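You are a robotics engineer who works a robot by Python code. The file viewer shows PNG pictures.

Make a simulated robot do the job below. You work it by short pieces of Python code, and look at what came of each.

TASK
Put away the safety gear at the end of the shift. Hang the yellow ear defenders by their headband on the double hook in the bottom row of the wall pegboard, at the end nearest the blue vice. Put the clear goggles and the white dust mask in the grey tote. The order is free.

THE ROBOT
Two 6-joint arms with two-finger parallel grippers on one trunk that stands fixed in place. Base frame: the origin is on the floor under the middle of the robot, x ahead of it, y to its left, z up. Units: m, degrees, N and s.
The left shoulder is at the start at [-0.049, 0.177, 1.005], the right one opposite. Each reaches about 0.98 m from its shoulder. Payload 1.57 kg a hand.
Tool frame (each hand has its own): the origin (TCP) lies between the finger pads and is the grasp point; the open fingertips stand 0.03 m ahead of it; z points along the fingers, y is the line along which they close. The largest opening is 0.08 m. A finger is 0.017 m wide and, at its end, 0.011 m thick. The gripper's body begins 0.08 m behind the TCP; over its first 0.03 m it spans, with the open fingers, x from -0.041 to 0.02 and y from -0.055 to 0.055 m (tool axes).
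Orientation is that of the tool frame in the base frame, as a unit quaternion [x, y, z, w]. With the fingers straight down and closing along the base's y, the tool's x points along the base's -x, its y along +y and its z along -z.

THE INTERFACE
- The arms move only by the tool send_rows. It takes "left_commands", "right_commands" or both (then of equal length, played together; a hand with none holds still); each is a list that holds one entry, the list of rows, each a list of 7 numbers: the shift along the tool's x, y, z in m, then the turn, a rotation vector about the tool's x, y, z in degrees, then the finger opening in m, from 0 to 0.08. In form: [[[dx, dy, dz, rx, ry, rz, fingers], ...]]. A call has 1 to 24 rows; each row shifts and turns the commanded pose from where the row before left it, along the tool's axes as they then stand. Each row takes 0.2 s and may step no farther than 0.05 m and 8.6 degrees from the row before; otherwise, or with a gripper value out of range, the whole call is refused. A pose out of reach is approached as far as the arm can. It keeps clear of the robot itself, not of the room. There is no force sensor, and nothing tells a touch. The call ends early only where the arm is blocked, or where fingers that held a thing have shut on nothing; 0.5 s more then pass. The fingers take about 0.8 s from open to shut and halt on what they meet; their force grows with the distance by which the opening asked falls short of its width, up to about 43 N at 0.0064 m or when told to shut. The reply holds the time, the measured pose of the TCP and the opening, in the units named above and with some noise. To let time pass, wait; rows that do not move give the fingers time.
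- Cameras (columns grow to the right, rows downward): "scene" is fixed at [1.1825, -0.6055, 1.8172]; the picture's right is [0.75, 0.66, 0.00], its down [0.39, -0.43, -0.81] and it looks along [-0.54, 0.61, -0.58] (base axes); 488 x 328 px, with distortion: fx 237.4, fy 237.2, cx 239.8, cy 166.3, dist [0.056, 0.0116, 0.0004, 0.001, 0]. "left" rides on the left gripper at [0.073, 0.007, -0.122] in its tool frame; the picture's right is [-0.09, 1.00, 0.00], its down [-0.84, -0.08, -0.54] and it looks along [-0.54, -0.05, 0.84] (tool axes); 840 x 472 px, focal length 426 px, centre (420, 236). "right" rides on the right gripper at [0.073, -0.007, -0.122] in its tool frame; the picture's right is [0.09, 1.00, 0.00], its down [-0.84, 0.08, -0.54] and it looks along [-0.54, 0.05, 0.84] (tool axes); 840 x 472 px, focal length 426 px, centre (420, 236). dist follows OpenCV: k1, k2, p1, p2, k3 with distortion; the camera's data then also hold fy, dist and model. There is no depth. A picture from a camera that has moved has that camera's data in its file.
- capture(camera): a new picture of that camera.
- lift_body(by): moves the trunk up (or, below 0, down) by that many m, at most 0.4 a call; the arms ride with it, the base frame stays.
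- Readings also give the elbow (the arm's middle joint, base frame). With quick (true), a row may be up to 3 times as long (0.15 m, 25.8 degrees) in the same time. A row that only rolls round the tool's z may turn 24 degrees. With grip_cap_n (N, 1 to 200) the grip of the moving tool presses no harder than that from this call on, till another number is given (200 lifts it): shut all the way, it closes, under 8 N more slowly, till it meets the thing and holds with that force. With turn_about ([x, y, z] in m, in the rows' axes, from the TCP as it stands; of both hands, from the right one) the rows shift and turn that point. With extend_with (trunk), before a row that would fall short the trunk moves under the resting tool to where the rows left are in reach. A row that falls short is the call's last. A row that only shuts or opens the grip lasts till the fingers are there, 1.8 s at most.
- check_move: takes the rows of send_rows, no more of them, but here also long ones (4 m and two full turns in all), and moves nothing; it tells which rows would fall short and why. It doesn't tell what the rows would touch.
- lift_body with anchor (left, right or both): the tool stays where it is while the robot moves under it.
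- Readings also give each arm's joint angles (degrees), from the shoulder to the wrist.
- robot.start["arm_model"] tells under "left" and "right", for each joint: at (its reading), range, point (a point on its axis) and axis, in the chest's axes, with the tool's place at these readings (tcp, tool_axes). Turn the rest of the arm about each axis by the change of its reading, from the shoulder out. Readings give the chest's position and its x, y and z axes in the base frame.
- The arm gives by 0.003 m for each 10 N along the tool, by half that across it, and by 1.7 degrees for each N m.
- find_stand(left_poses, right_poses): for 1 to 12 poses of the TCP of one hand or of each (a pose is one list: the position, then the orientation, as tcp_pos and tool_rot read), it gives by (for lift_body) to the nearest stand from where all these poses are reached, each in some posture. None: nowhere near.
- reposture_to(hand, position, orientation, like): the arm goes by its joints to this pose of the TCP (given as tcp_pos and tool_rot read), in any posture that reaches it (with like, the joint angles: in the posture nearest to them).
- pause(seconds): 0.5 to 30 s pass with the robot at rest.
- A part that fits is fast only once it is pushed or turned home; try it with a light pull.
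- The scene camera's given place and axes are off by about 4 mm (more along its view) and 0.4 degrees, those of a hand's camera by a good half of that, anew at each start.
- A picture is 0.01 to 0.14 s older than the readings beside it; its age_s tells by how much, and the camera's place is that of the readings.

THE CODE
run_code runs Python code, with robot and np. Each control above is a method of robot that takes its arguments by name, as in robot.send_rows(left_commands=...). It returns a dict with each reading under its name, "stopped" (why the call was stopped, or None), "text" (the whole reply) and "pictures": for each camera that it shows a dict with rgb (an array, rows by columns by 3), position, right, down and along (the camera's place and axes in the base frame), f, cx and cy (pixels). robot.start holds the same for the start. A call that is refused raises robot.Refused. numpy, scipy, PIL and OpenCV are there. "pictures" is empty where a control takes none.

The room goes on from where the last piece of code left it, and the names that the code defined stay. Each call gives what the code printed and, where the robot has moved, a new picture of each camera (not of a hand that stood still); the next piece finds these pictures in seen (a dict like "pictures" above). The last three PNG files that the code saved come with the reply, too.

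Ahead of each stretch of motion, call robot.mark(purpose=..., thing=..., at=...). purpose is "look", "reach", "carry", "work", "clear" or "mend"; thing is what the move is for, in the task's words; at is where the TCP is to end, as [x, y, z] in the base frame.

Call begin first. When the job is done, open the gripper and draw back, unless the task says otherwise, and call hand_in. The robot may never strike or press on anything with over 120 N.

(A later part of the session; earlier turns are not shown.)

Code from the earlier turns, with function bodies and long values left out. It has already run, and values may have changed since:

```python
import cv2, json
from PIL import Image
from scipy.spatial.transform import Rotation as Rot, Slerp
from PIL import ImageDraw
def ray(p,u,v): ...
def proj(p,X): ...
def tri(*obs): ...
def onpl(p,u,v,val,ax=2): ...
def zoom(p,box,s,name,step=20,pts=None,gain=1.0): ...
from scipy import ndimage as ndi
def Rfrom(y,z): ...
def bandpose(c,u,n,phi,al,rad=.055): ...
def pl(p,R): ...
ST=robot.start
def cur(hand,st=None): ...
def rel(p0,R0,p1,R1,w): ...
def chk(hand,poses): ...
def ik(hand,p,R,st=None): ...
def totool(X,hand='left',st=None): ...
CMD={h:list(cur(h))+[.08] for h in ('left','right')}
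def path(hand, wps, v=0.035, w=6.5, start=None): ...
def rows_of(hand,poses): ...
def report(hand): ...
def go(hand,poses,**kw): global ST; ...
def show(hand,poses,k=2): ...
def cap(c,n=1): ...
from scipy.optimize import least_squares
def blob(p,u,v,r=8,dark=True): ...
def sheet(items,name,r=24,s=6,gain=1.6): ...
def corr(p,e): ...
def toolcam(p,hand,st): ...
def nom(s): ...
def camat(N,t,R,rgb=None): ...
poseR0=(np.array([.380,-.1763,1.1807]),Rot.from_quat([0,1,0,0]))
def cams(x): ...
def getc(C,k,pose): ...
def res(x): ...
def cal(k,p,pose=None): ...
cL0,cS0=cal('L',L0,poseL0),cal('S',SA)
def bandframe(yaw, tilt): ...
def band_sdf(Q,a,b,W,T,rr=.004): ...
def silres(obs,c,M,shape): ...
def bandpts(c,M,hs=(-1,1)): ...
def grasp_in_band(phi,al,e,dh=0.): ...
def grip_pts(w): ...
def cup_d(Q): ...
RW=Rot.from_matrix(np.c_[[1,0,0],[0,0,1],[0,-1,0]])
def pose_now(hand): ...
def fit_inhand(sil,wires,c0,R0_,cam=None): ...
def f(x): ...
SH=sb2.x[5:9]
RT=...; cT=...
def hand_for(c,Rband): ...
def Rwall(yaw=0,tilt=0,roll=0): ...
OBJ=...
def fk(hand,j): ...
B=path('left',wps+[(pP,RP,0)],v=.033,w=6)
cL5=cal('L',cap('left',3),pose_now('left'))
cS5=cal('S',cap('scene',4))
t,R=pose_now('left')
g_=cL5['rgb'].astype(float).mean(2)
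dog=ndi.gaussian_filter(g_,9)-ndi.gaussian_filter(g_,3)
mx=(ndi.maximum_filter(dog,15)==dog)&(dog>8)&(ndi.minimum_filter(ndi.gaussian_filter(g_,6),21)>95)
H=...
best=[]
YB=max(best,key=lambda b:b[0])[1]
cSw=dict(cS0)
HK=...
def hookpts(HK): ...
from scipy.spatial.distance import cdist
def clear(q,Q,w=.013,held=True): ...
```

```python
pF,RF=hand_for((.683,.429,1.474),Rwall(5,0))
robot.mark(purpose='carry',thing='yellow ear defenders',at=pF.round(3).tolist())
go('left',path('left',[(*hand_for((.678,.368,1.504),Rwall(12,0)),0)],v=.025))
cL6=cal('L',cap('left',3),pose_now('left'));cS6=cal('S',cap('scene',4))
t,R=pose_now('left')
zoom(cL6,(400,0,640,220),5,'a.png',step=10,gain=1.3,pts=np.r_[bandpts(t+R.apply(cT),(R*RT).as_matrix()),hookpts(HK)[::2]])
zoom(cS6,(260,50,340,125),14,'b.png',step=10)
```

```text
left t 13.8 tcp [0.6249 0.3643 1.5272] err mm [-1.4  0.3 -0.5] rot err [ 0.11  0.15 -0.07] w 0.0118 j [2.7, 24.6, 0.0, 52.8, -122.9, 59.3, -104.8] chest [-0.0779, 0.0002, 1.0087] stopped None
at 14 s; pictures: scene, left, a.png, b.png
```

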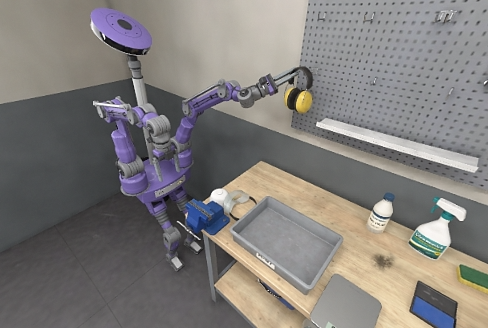

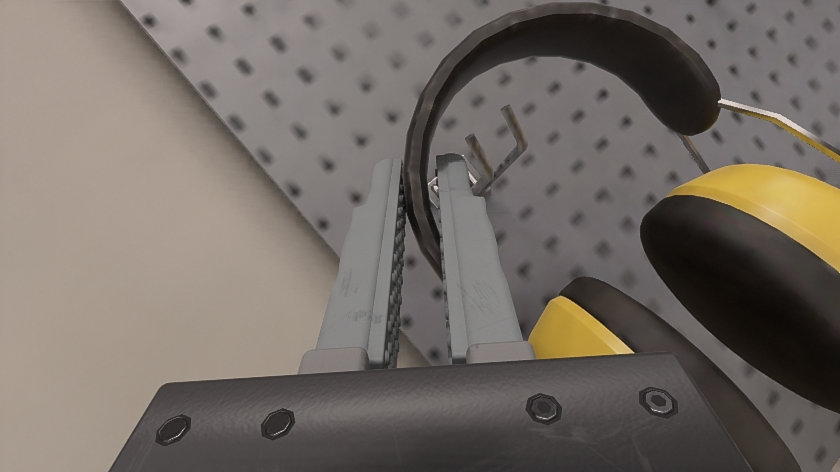

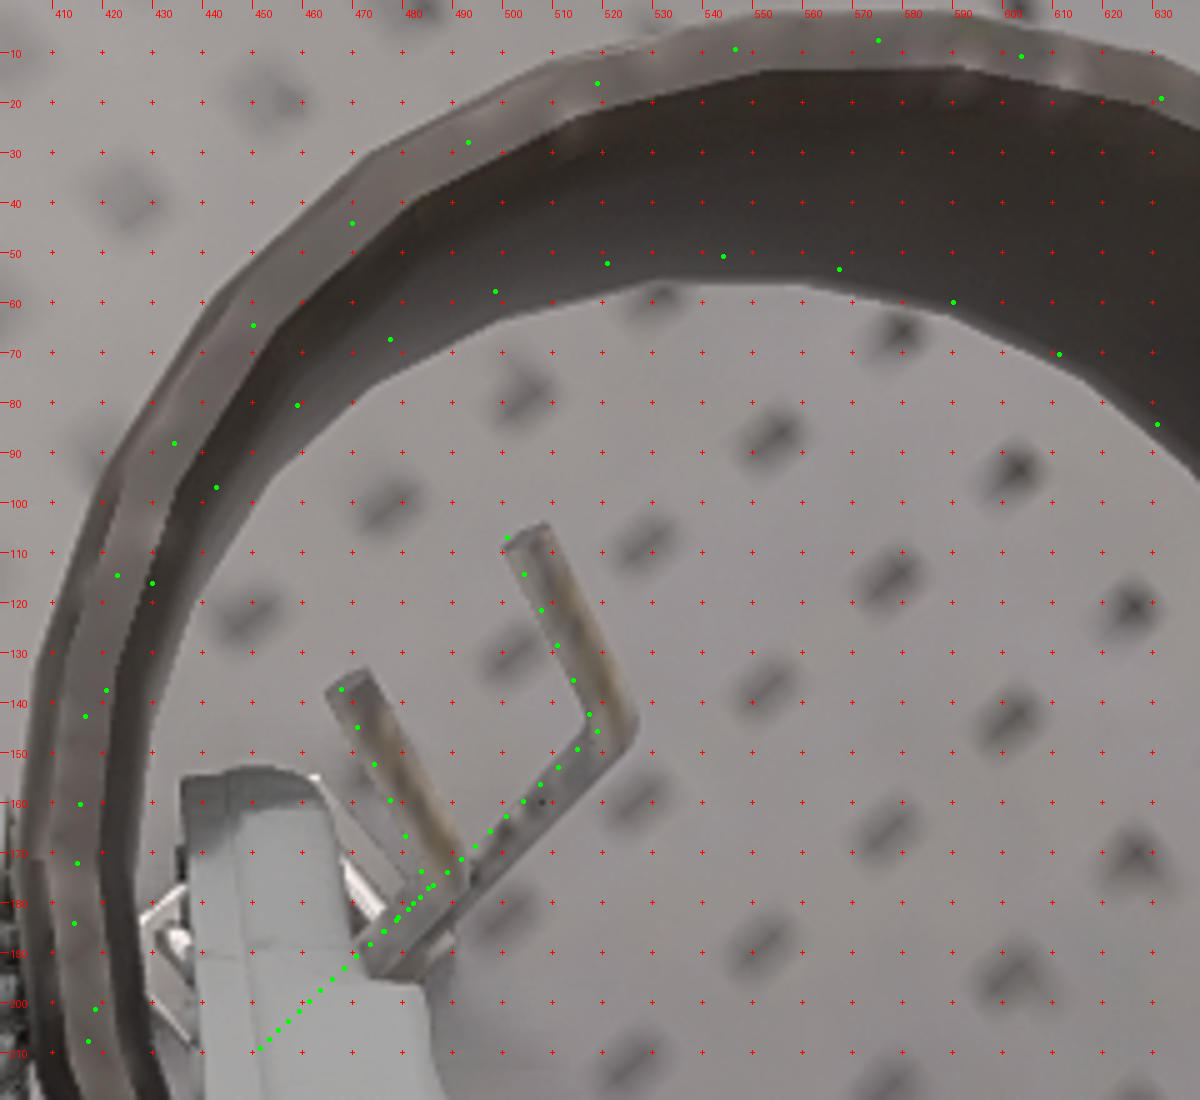

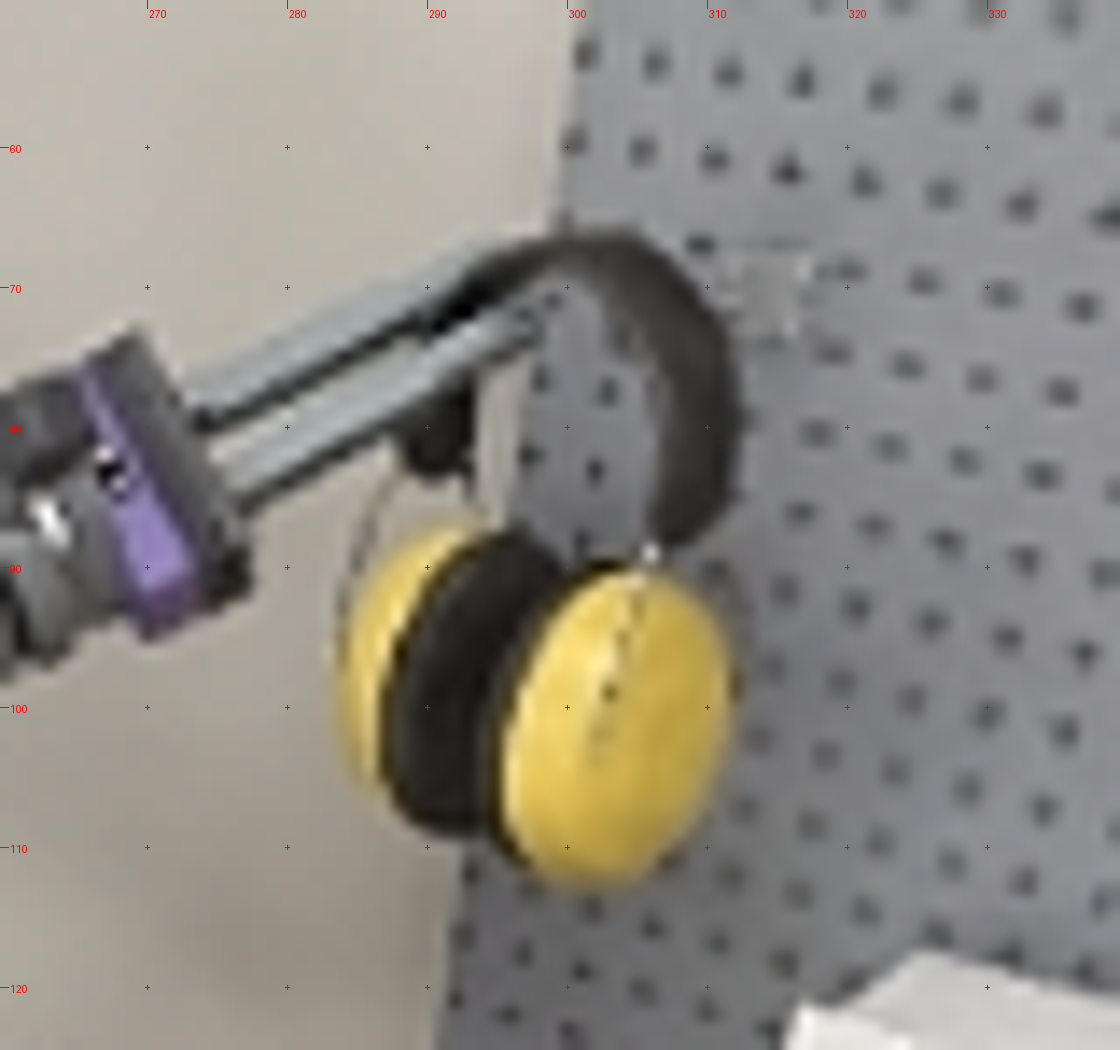

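```python
for k in HK: HK[k]=HK[k]+[.001,0,-.0005]
W_=[((.679,.414,1.503),11),((.681,.427,1.493),8),((.683,.429,1.478),5)]
C_=path('left',[(*hand_for(c,Rwall(y,0)),0) for c,y in W_],v=.014)
for q,Q,w in C_: print(q.round(3),clear(q,Q))
r=robot.check_move(left_commands=[rows_of('left',C_)])['text'];print(r)
if 'every row' in r:
    go('left',C_)
    cL7=cal('L',cap('left',3),pose_now('left'));cS7=cal('S',cap('scene',4))
    t,R=pose_now('left')
    zoom(cL7,(400,0,640,220),5,'a.png',step=10,gain=1.5,pts=np.r_[bandpts(t+R.apply(cT),(R*RT).as_matrix()),hookpts(HK)[::2]])
    zoom(cS7,(270,50,340,125),14,'b.png',step=10,gain=1.3)
```

```text
[0.626 0.369 1.528] {'band': np.float64(0.0148), 'finger': np.float64(0.0183), 'ymax': np.float64(0.4192), 'D': np.float64(0.6413)}
[0.626 0.378 1.528] {'band': np.float64(0.0108), 'finger': np.float64(0.0133), 'ymax': np.float64(0.4287), 'D': np.float64(0.6418)}
[0.627 0.39  1.527] {'band': np.float64(0.0094), 'finger': np.float64(0.0122), 'ymax': np.float64(0.4406), 'D': np.float64(0.6429)}
[0.627 0.402 1.527] {'band': np.float64(0.0081), 'finger': np.float64(0.0156), 'ymax': np.float64(0.4525), 'D': np.float64(0.6444)}
[0.628 0.413 1.525] {'band': np.float64(0.0084), 'finger': np.float64(0.0144), 'ymax': np.float64(0.4643), 'D': np.float64(0.6464)}
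[0.63  0.419 1.516] {'band': np.float64(0.0114), 'finger': np.float64(0.0092), 'ymax': np.float64(0.4712), 'D': np.float64(0.6473)}
[0.631 0.419 1.506] {'band': np.float64(0.0078), 'finger': np.float64(0.01), 'ymax': np.float64(0.4715), 'D': np.float64(0.6463)}
[0.632 0.419 1.502] {'band': np.float64(0.0038), 'finger': np.float64(0.0129), 'ymax': np.float64(0.4713), 'D': np.float64(0.6455)}
every row is in reach
left t 15.7 tcp [0.632  0.4196 1.5024] err mm [-0.2  0.9  0.7] rot err [-0.13  0.05 -0.23] w 0.0118 j [7.1, 30.2, 0.0, 54.1, -121.1, 61.2, -106.3] chest [-0.0775, 0.0003, 1.0088] stopped None
at 16 s; pictures: scene, left, a.png, b.png
```

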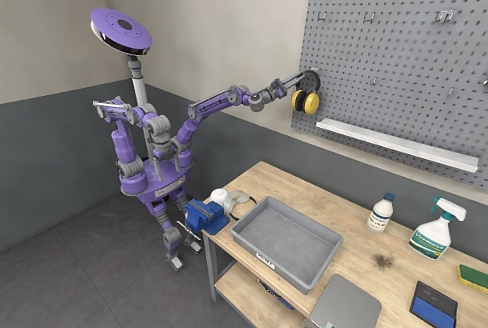

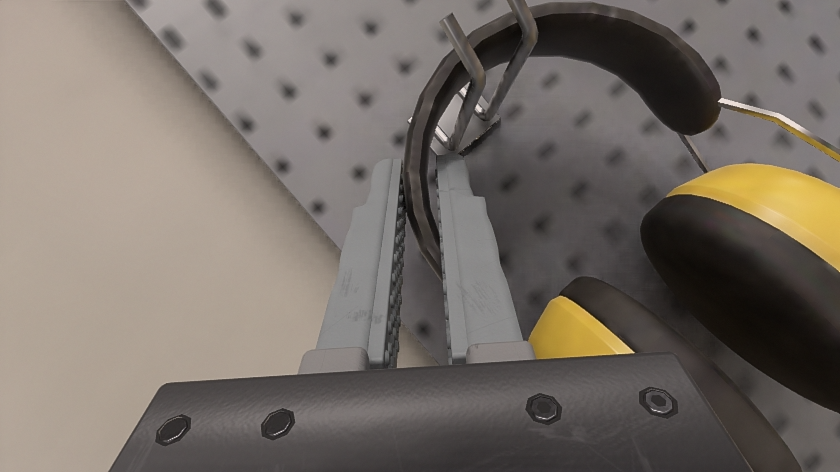

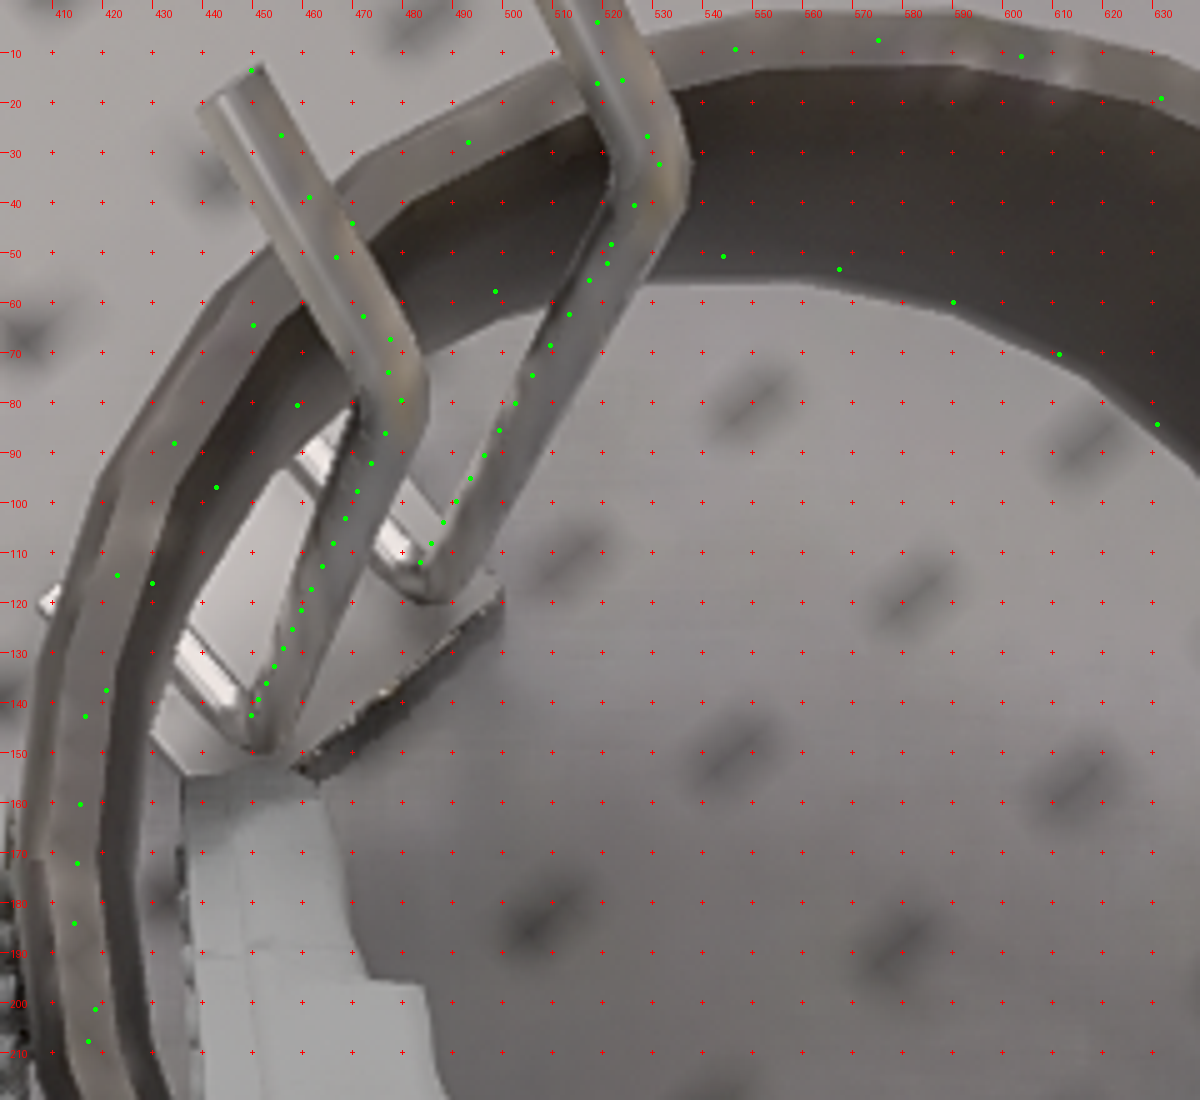

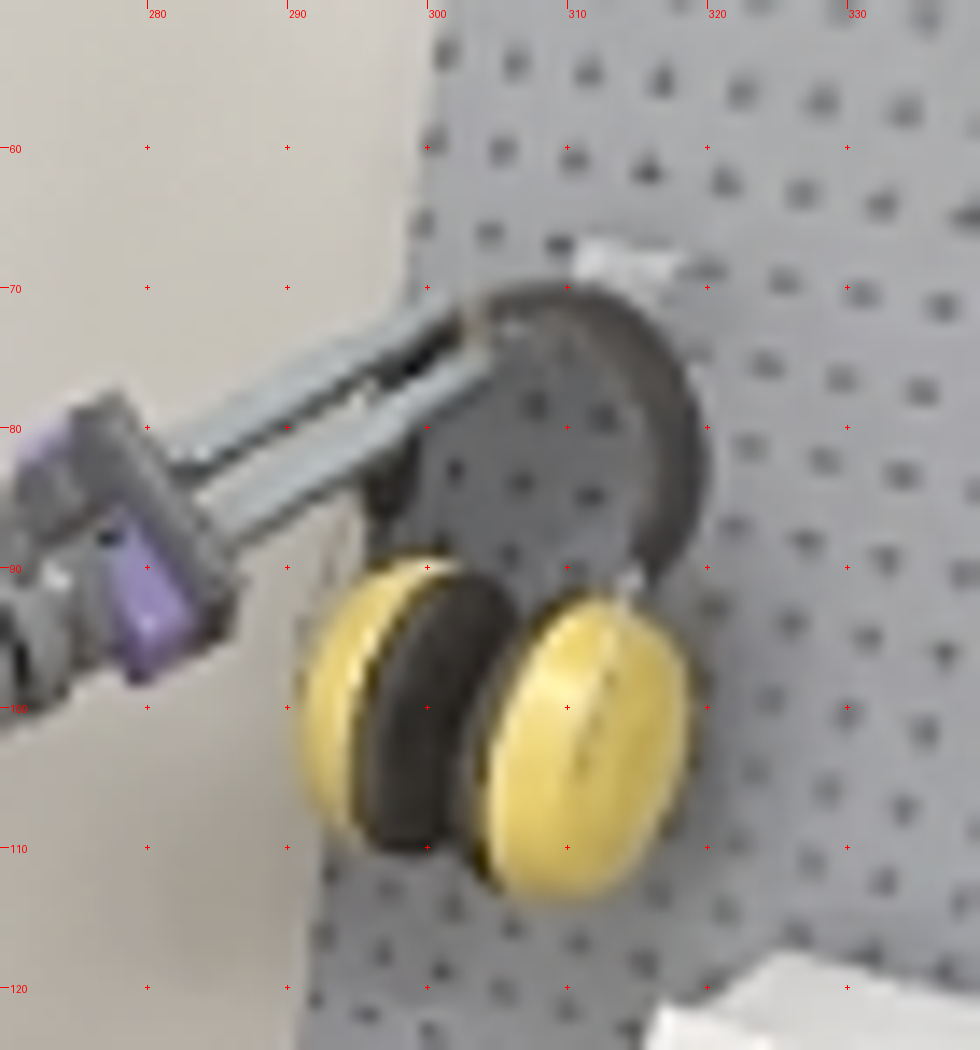

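```python
pF,RF=hand_for((.6835,.429,1.4735),Rwall(4,0))
print(clear(pF,RF),clear(pF,RF,.028))
go('left',path('left',[(pF,RF,0)],v=.01))
back=pF+RF.apply([0,0,-.07])
robot.mark(purpose='clear',thing='yellow ear defenders',at=back.round(3).tolist())
go('left',[(pF,RF,.028)])
cL8=cal('L',cap('left',1),pose_now('left'));Image.fromarray(cL8['rgb']).save('a.png')
```

```text
{'band': np.float64(-0.0003), 'finger': np.float64(0.0163), 'ymax': np.float64(0.4707), 'D': np.float64(0.6449)} {'band': np.float64(-0.0003), 'finger': np.float64(0.0163), 'ymax': np.float64(0.4707), 'D': np.float64(0.6449)}
left t 16.6 tcp [0.633  0.4182 1.4985] err mm [0.1 0.4 1.3] rot err [ 0.11 -0.86  0.25] w 0.0117 j [6.7, 31.6, 0.0, 54.2, -120.9, 63.1, -106.6] chest [-0.0777, 0.0001, 1.0088] stopped None
left t 17.2 tcp [0.6334 0.4169 1.4968] err mm [ 0.5 -0.9 -0.4] rot err [ 0.21 -0.11  0.19] w 0.0276 j [6.7, 30.9, 0.0, 54.9, -120.7, 62.9, -107.2] chest [-0.0779, 0.0002, 1.0087] stopped None
at 17 s; pictures: scene, left, a.png
```

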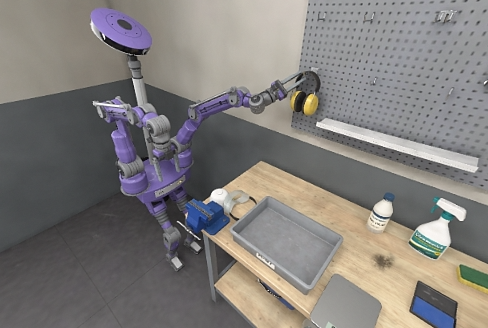

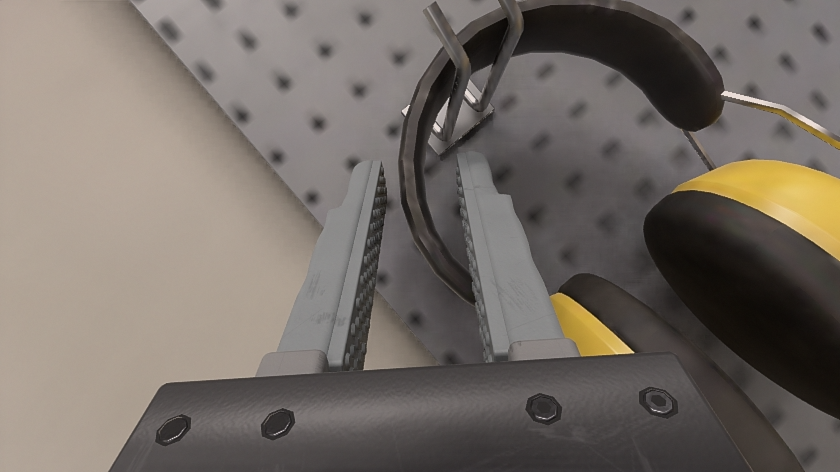

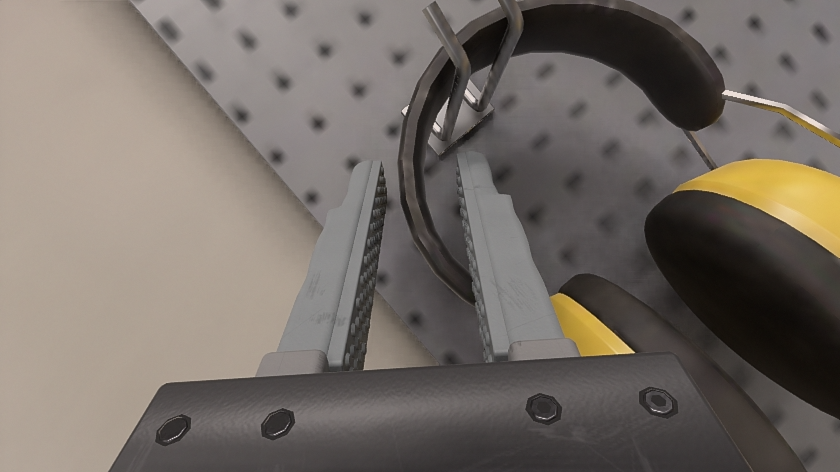

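```python
cR9=cal('R',cap('right',4),poseR0)
zoom(cL0,(200,25,280,105),12,'a.png',step=10)
zoom(cR9,(610,160,690,230),12,'b.png',step=10)
def ortho(p,z,box=(.38,.72,-.14,.22),s=2500):
    xs=np.arange(box[0],box[1],1/s);ys=np.arange(box[2],box[3],1/s);Y,X=np.meshgrid(ys,xs)
    uv=proj(p,np.c_[X.ravel(),Y.ravel(),np.full(X.size,z)]).reshape(*X.shape,2).astype(np.float32)
    im=Image.fromarray(cv2.remap(p['rgb'],uv[...,0],uv[...,1],cv2.INTER_CUBIC));d=ImageDraw.Draw(im)
    for x in np.arange(np.ceil(box[0]*50)/50,box[1],.02):
        d.text((2,(x-box[0])*s-4),f'{x:.2f}',fill=(255,0,0))
        for y in np.arange(np.ceil(box[2]*50)/50,box[3],.02):
            a,b=(y-box[2])*s,(x-box[0])*s;d.line([a-2,b,a+2,b],fill=(255,0,0));d.line([a,b-2,a,b+2],fill=(255,0,0));d.text((a-10,2),f'{y:.2f}',fill=(255,0,0))
    return im
ortho(cL0,.96,s=3000).save('c.png')
print('tote rim',[onpl(cS0,u,v,.972) for u,v in [(267.5,197.5),(339.5,238),(309,285),(232.5,229.5)]])
print('tote floor',[onpl(cS0,u,v,.903) for u,v in [(267,207),(333,246),(239,233)]])
print(tri((cS0,267,196),(cL0,438,283)))
```

```text
tote rim [array([0.6939, 0.1608, 0.972 ]), array([1.0654, 0.161 , 0.972 ]), array([ 1.0653, -0.1051,  0.972 ]), array([ 0.6976, -0.1069,  0.972 ])]
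tote floor [array([0.6948, 0.1624, 0.903 ]), array([1.052 , 0.1628, 0.903 ]), array([ 0.695 , -0.0613,  0.903 ])]
(array([0.6843, 0.174 , 0.969 ]), [[0.5, -0.2], [-2.2, -1.6]])
at 18 s; pictures: a.png, b.png, c.png
```

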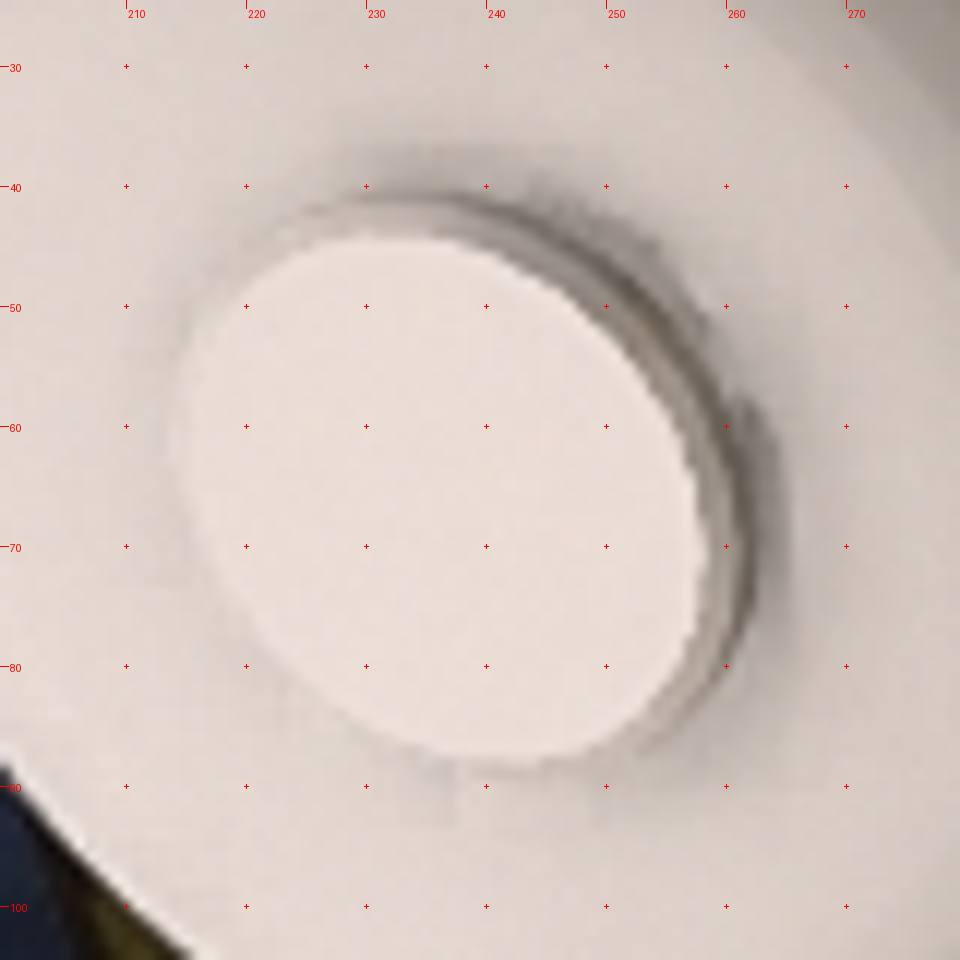

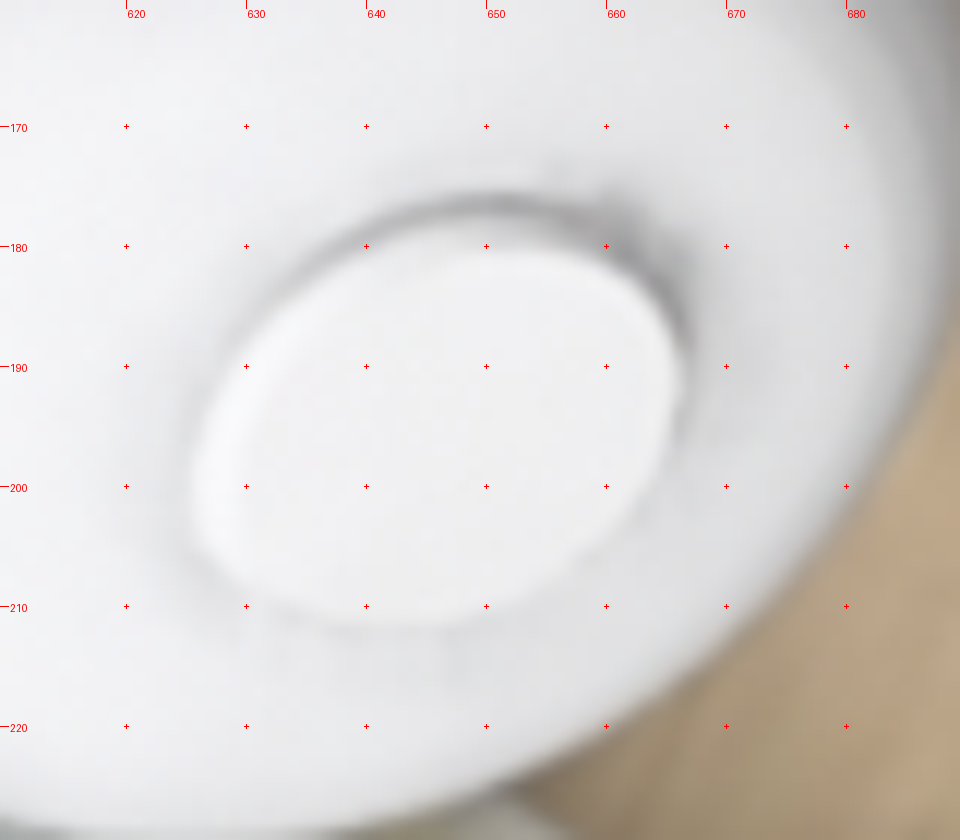

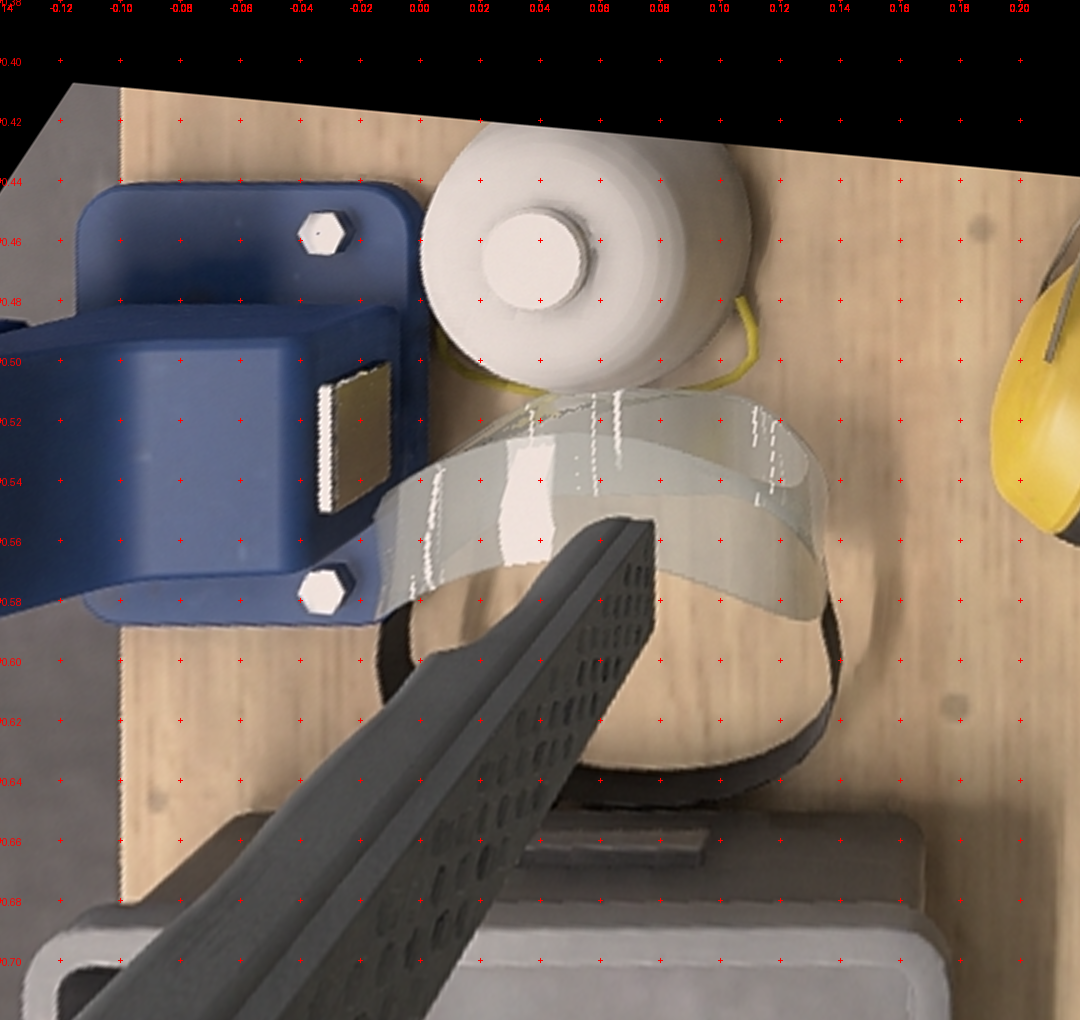

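```python
vL=[(232,44),(245,47.3),(254,56),(258.3,70),(255,82.5),(243,88),(230,85),(220,76),(214.5,62),(219,49.5)]
vR=[(652,180),(661,182.5),(666,191),(662,202),(652,209.5),(642,211.5),(629.5,200),(633,189),(642,182)]
def f(x):
    r=[]
    for p,uv in ((cL0,vL),(cR9,vR)):
        for u,v in uv:
            o,d=ray(p,u,v);X=o+d*(x[2]-o[2])/d[2];r.append(np.linalg.norm(X[:2]-x[:2])-x[3])
    for p,uv in ((cL0,[(240,41.7),(252,48),(260,60),(262,70)]),(cR9,[(625.3,200),(630,187),(640,179.3),(650,177)])):
        for u,v in uv:
            o,d=ray(p,u,v);X=o+d*(x[4]-o[2])/d[2];r.append(np.linalg.norm(X[:2]-x[:2])-x[3])
    return np.array(r)*1000
sv=least_squares(f,[.466,.037,.96,.017,.955]);print(sv.x.round(4),sv.fun.round(1));VAL=sv.x
def lean(al,yaw): 
    a=np.radians(al);return Rot.from_euler('z',yaw,degrees=True)*Rfrom([0,1,0],[np.sin(a),0,-np.cos(a)])
CORNER=np.array([.0096,0,.03])
RM=lean(50,12);pM=np.array([VAL[0],VAL[1],VAL[4]])-RM.apply(CORNER)
preM=pM+[-.008,-.002,.03]
RG=lean(45,-90);waitL=np.array([.55,.235,1.11])
pF,RF,_=CMD['left'];back=pF+RF.apply([0,0,-.065])
ja=ik('left',back,RF)[1];jb=ik('left',waitL,RG)[1];print(ja,jb)
wps=[(pF+RF.apply([0,0,-.035]),RF,.028),(back,RF,.03)]
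for k in (.25,.5,.75):
    q,Q=fk('left',ja+(jb-ja)*k);print(q.round(3));q=back+(waitL-back)*k+[-.01,0,0];wps.append((q,Q,.03+.04*k))
PL=path('left',wps+[(waitL,RG,.07)],v=.04,w=7.5);show('left',PL);print(len(PL))
PR=path('right',[(preM+[-.03,-.04,.05],lean(42,10),.058),(preM,RM,.052)],v=.03,w=6);show('right',PR);print(len(PR))
def pad(hand,Pp,n,front=False):
    return [tuple(CMD[hand])]*(n-len(Pp))+Pp if front else Pp+[Pp[-1]]*(n-len(Pp))
n=max(len(PL),len(PR));PL=pad('left',PL,n);PR=pad('right',PR,n,True)
print(robot.check_move(left_commands=[rows_of('left',PL[-24:])],right_commands=[rows_of('right',PR[-24:])])['text'])
```

```text
[0.4668 0.0377 0.9604 0.0162 0.9541] [-0.4  0.   0.  -0.4  0.1 -0.1  0.2  0.4  0.6 -0.  -0.2 -0.4 -0.2 -0.1
 -0.3 -0.5 -0.8  0.3  0.4  0.6  0.6  0.3  0.5  0.6 -0.5 -0.5 -0.3]
[  1.1  19.6  66.8 119.3  67.5 110.3] [ 20.9  32.7  81.3 -44.7  99.6 110.1]
[0.558 0.446 1.307]
[0.521 0.418 1.153]
[0.52  0.32  1.078]
[0.626 0.405 1.491] 0.6354 [  5.4  27.1  58.6 120.3  63.8 107.9]
[0.599 0.356 1.456] 0.5966 [ -0.5  18.4  69.1 116.8  69.6 111.3]
[0.59  0.344 1.426] 0.6155 [ -4.2  22.3  64.7 102.8  77.7 112.2]
[0.585 0.339 1.403] 0.6457 [ -5.7  30.7  54.6  89.5  83.7 110.4]
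[0.58  0.33  1.375] 0.6725 [ -6.1   nan   nan  76.2  88.1 107.2]
[0.575 0.32  1.345] 0.6942 [ -5.3   nan   nan  62.6  90.5 103.9]
[0.571 0.309 1.315] 0.7106 [ -3.3   nan   nan  48.7  91.2 101.5]
[0.567 0.298 1.284] 0.7176 [ -0.5   nan   nan  34.7  90.9 100.4]
[0.561 0.287 1.253] 0.7153 [  3.2   nan   nan  20.7  90.4 100.5]
[0.556 0.276 1.223] 0.7036 [  7.4   nan   nan   6.5  90.5 102.2]
[0.553 0.264 1.191] 0.6827 [ 11.7   nan   nan  -7.8  91.7 105.8]
[0.551 0.253 1.159] 0.6548 [ 15.7  41.5  55.9 -22.   94.2 108.6]
[0.55  0.242 1.128] 0.622 [ 19.2  34.   73.1 -36.2  97.5 109.9]
[0.55  0.235 1.11 ] 0.6015 [ 20.9  32.7  81.3 -44.7  99.6 110.1]
[0.55  0.235 1.11 ] 0.6015 [ 20.9  32.7  81.3 -44.7  99.6 110.1]
27
[ 0.38  -0.168  1.177] 0.5161 [ 1.3 -5.9 71.3 -0.1 80.3  0.7]
[ 0.382 -0.13   1.156] 0.4756 [  7.2 -12.1  75.7  -1.5  70.2   4.5]
[ 0.389 -0.087  1.128] 0.426 [ 14.6 -16.9  82.8  -5.6  59.5  10.4]
[ 0.4   -0.043  1.094] 0.3753 [ 21.8 -18.1  92.7 -12.6  50.   18. ]
[ 0.415 -0.003  1.055] 0.3337 [ 27.3 -14.5 104.9 -20.8  42.9  25.7]
[0.437 0.026 1.019] 0.3149 [ 29.5  -6.7 116.5 -25.9  38.1  29.8]
[0.442 0.032 1.011] 0.3129 [ 29.8  -4.6 119.  -26.8  37.2  30.5]
12
left hand would fall short: row 6, 7, 8, 9, 10, 11, 12, 13, 14, 15, 16, 17, 18, 19, 20, 21, 22, 23, 24 (row 6: the arm is stretched; short by 0.016 m and 7.0 degrees; another posture of the arm reaches the last pose; with extend_with the robot looks for a place from which the rows are in reach)
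at 18 s; pictures: scene
```

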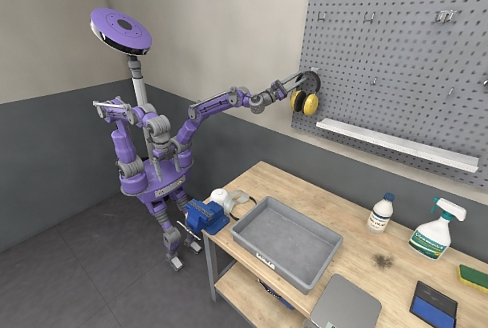

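```python
print(np.degrees((RF.inv()*RG).magnitude()))
sl=Slerp([0,1],Rot.concatenate([RF,RG]))
wps=[(pF+RF.apply([0,0,-.035]),RF,.028),(back,RF,.03)]
for k,q in ((.2,[.575,.315,1.34]),(.45,[.56,.285,1.22]),(.72,[.553,.26,1.14])):
    wps.append((np.array(q),sl(k),.03+.04*k))
waitL=np.array([.55,.235,1.10])
PL=path('left',wps+[(waitL,RG,.07)],v=.04,w=7.8);show('left',PL);print(len(PL))
EAR=np.array([.6835,.429,1.474])+RW.apply(OBJ)
print([round(cdist(q+Q.apply(np.r_[grip_pts(w),[[.085,0,-.135]]]),EAR).min(),3) for q,Q,w in PL])
PR=path('right',[(preM+[-.03,-.04,.05],lean(42,10),.058),(preM,RM,.052)],v=.022,w=4.5)
n=max(len(PL),len(PR));PL=pad('left',PL,n);PR=pad('right',PR,n,True)
print(robot.check_move(left_commands=[rows_of('left',PL[-24:])],right_commands=[rows_of('right',PR[-24:])])['text'])
```

```text
168.23100171548015
[0.626 0.405 1.491] 0.6353 [  5.4  27.1  58.6 120.3  63.8 108. ]
[0.599 0.354 1.456] 0.5941 [ -0.5  17.9  69.6 117.5  69.2 111.3]
[0.584 0.331 1.398] 0.5894 [ -5.6  18.   71.5 102.4  76.5 113.9]
[0.576 0.317 1.349] 0.6003 [ -7.8  20.6  69.8  87.8  81.7 113.1]
[0.569 0.304 1.299] 0.6114 [ -8.4  23.4  67.6  73.3  84.9 110.9]
[0.564 0.294 1.256] 0.6231 [ -7.1  26.2  64.7  58.7  85.5 109.2]
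[0.56  0.285 1.218] 0.6332 [ -4.5  29.1  61.9  44.1  85.3 107.9]
[0.557 0.276 1.187] 0.6404 [ -0.9  31.9  59.9  29.5  85.  107.5]
[0.555 0.268 1.161] 0.6424 [  3.5  33.4  59.9  14.6  85.1 109. ]
[0.553 0.26  1.14 ] 0.6393 [  8.3  33.7  62.5  -0.5  86.7 112.3]
[0.552 0.251 1.122] 0.6312 [ 13.   33.5  67.5 -15.2  90.3 114.6]
[0.551 0.243 1.109] 0.6175 [ 17.1  33.   74.4 -29.2  94.8 113.7]
[0.55  0.236 1.101] 0.6011 [ 20.3  32.7  81.5 -41.9  98.7 110.9]
[0.55  0.235 1.1  ] 0.597 [ 20.9  32.6  83.2 -44.7  99.5 110.1]
26
[np.float64(0.007), np.float64(0.009), np.float64(0.029), np.float64(0.036), np.float64(0.046), np.float64(0.057), np.float64(0.072), np.float64(0.09), np.float64(0.11), np.float64(0.132), np.float64(0.154), np.float64(0.167), np.float64(0.154), np.float64(0.142), np.float64(0.131), np.float64(0.122), np.float64(0.117), np.float64(0.117), np.float64(0.122), np.float64(0.132), np.float64(0.147), np.float64(0.165), np.float64(0.186), np.float64(0.198), np.float64(0.2), np.float64(0.202)]
every row is in reach
at 18 s; pictures: scene
```

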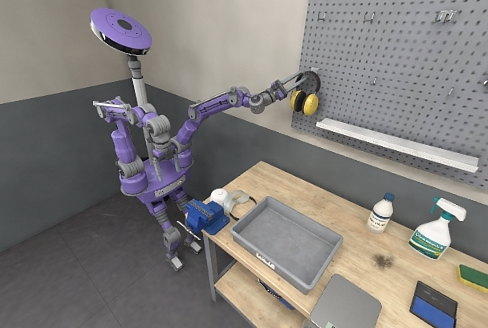

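```python
def go2(PL,PR,**kw):
    global ST
    ST=robot.send_rows(left_commands=[rows_of('left',PL)],right_commands=[rows_of('right',PR)],**kw)
    CMD['left']=list(PL[-1]);CMD['right']=list(PR[-1]);report('left');report('right')
    if ST['stopped']:
        print(ST['text'])
        for h in CMD: CMD[h]=list(cur(h))+[CMD[h][2]]
        return False
    return True
go('left',path('left',[(back,RF,.03)],v=.03))
wps=[(np.array(q),sl(k),.03+.04*k) for k,q in ((.2,[.572,.31,1.34]),(.45,[.553,.27,1.215]),(.72,[.546,.235,1.135]))]
waitL=np.array([.548,.21,1.095])
PL=path('left',wps+[(waitL,RG,.07)],v=.04,w=7.8)
PR=path('right',[(preM+[-.03,-.04,.05],lean(42,10),.058),(preM,RM,.052)],v=.016,w=3)
n=max(len(PL),len(PR));PL=pad('left',PL,n);PR=pad('right',PR,n,True);print(n)
r=robot.check_move(left_commands=[rows_of('left',PL)],right_commands=[rows_of('right',PR)])['text'];print(r)
if 'every row' in r:
    robot.mark(purpose='reach',thing='white dust mask',at=pM.round(3).tolist())
    go2(PL,PR)
```

```text
left t 18.8 tcp [0.6056 0.3663 1.471 ] err mm [ 0.2  1.3 -0.2] rot err [0.2  0.03 0.12] w 0.0304 j [1.2, 19.7, 0.0, 66.9, -119.5, 67.6, -110.3] chest [-0.0778, 0.0002, 1.0087] stopped None
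24
every row is in reach
left t 24.3 tcp [0.5472 0.2098 1.0951] err mm [-0.8 -0.2  0.1] rot err [ 0.21  0.22 -0.09] w 0.0706 j [18.6, 30.5, 0.0, 85.2, 44.7, 98.0, -108.4] chest [-0.0778, 0.0002, 1.0087] stopped None
right t 24.3 tcp [0.4413 0.0309 1.0105] err mm [-1.  -1.3 -0.3] rot err [ 0.03 -0.09 -0.08] w 0.0531 j [-29.6, -4.6, 0.0, 119.0, -26.7, 37.0, 30.4] chest [-0.0778, 0.0002, 1.0087] stopped None
at 24 s; pictures: scene, right, left
```

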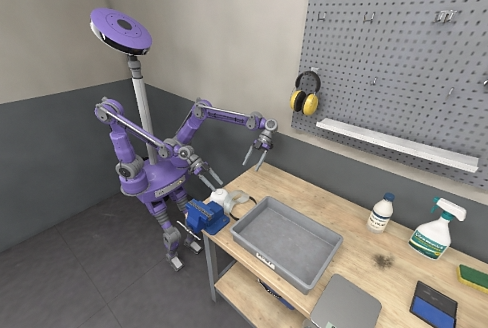

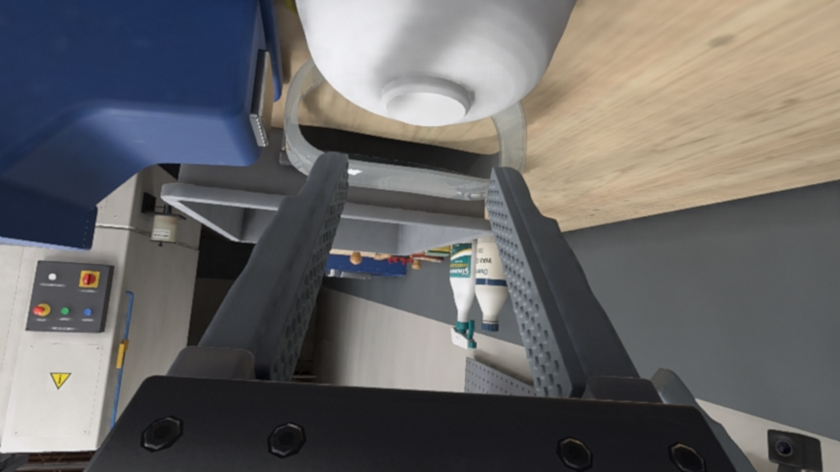

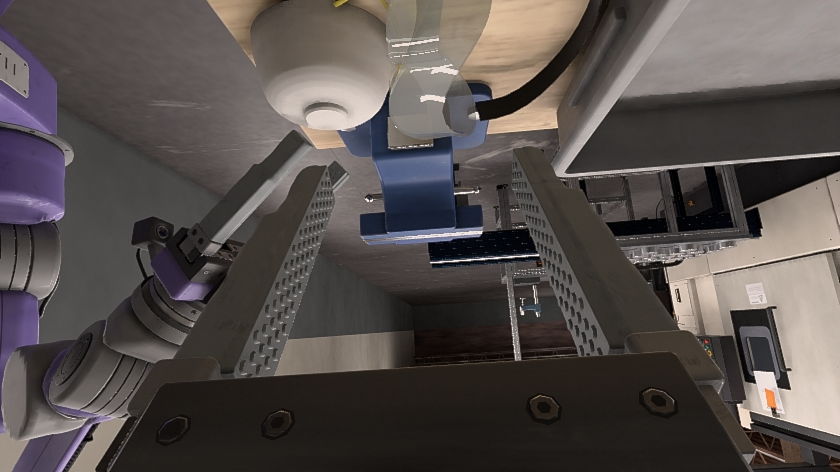

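```python
cR10=cal('R',cap('right',3),pose_now('right'));cL10=cal('L',cap('left',3),pose_now('left'))
def ring(c,r,z,n=24): return [[c[0]+r*np.cos(t),c[1]+r*np.sin(t),z] for t in np.linspace(0,2*np.pi,n,endpoint=False)]
def tips(hand):
    t,R=pose_now(hand);w=ST[hand+'_width'];return list(t+R.apply([[x,s*w/2,.03] for x in (.0096,-.0062) for s in (-1,1)]))
pts=ring(VAL,VAL[3],VAL[2])+ring(VAL,VAL[3],VAL[4])+tips('right')
zoom(cR10,(320,40,530,220),5,'a.png',step=10,pts=pts,gain=.7)
zoom(cL10,(270,80,370,190),9,'b.png',step=10,pts=pts)
zoom(cL10,(300,0,640,160),4,'c.png',step=20,gain=1.3)
```

```text
at 24 s; pictures: a.png, b.png, c.png
```

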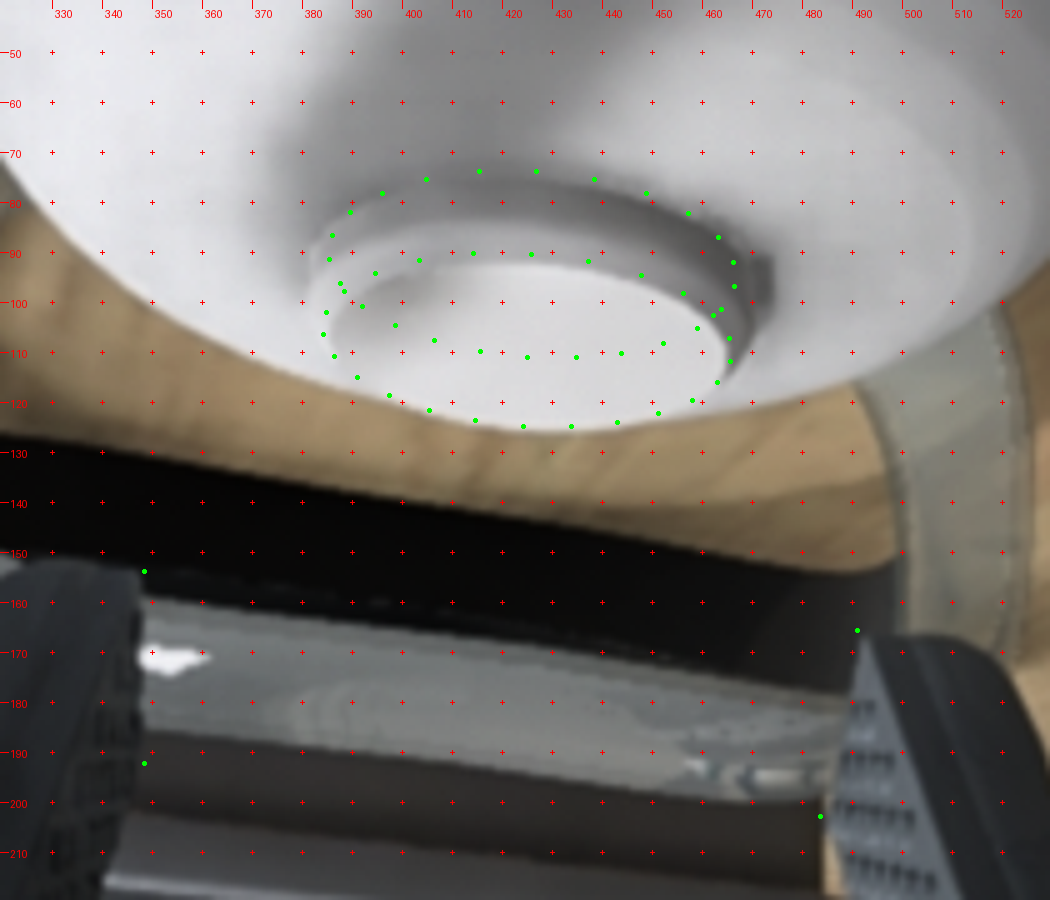

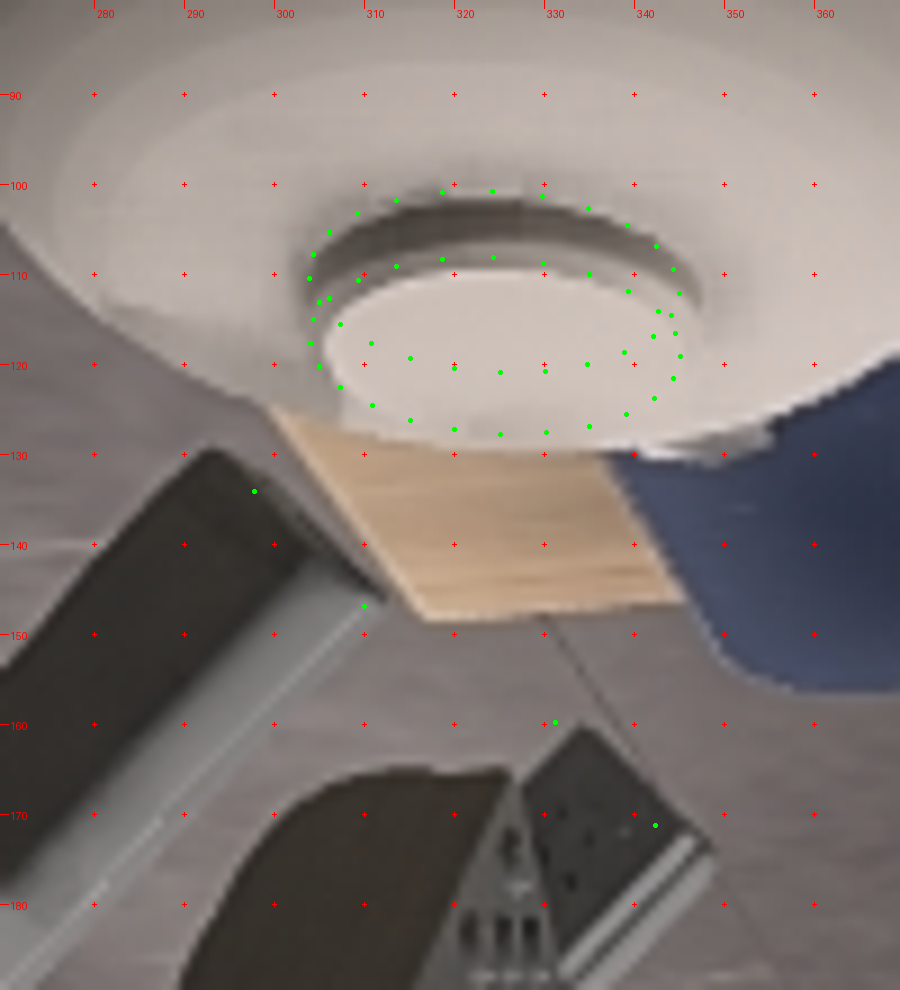

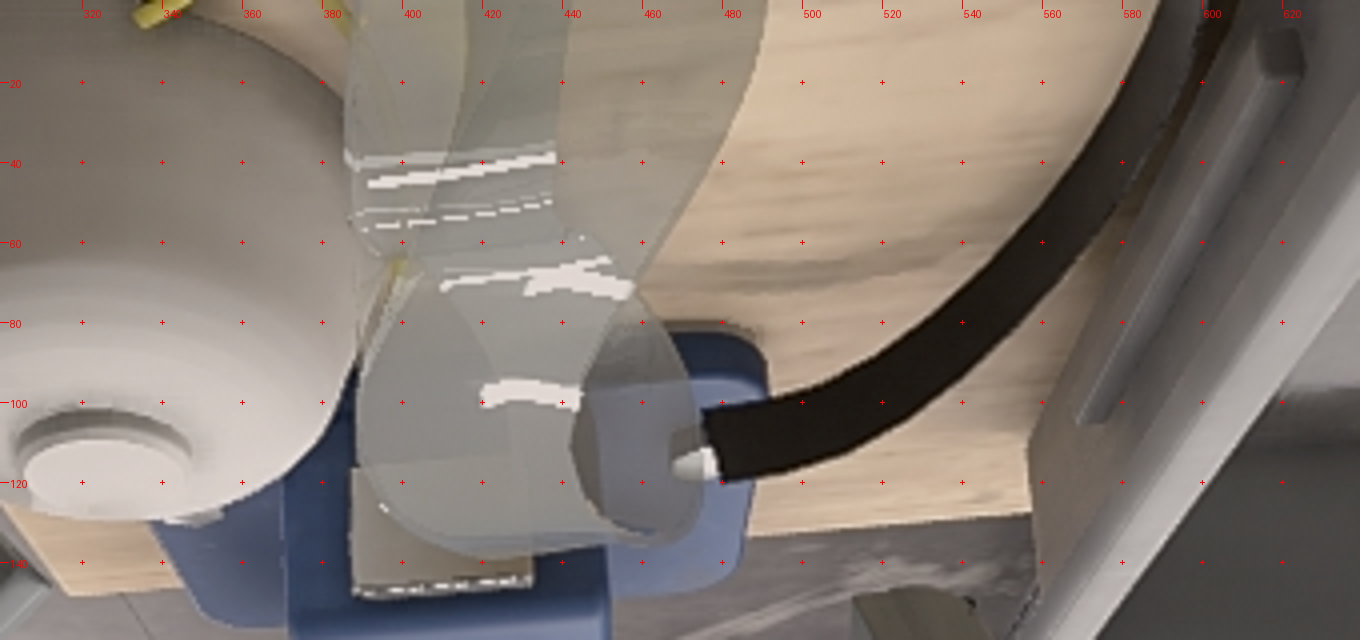

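```python
pM=np.array([VAL[0],VAL[1]+.0003,.9545])-RM.apply(CORNER)
robot.mark(purpose='reach',thing='white dust mask',at=pM.round(3).tolist())
go('right',path('right',[(pM,RM,.048)],v=.014))
cR11=cal('R',cap('right',2),pose_now('right'));cL11=cal('L',cap('left',2),pose_now('left'))
zoom(cR11,(320,90,530,220),5,'a.png',step=10,gain=.8)
zoom(cL11,(270,70,370,170),9,'b.png',step=10)
```

```text
right t 25.7 tcp [0.4504 0.0341 0.9821] err mm [ 0.1 -0.4  1. ] rot err [-0.02 -0.09  0.02] w 0.0475 j [-29.0, 0.3, 0.0, 125.3, -26.1, 36.7, 29.6] chest [-0.0779, 0.0002, 1.0087] stopped None
at 26 s; pictures: scene, right, a.png, b.png
```

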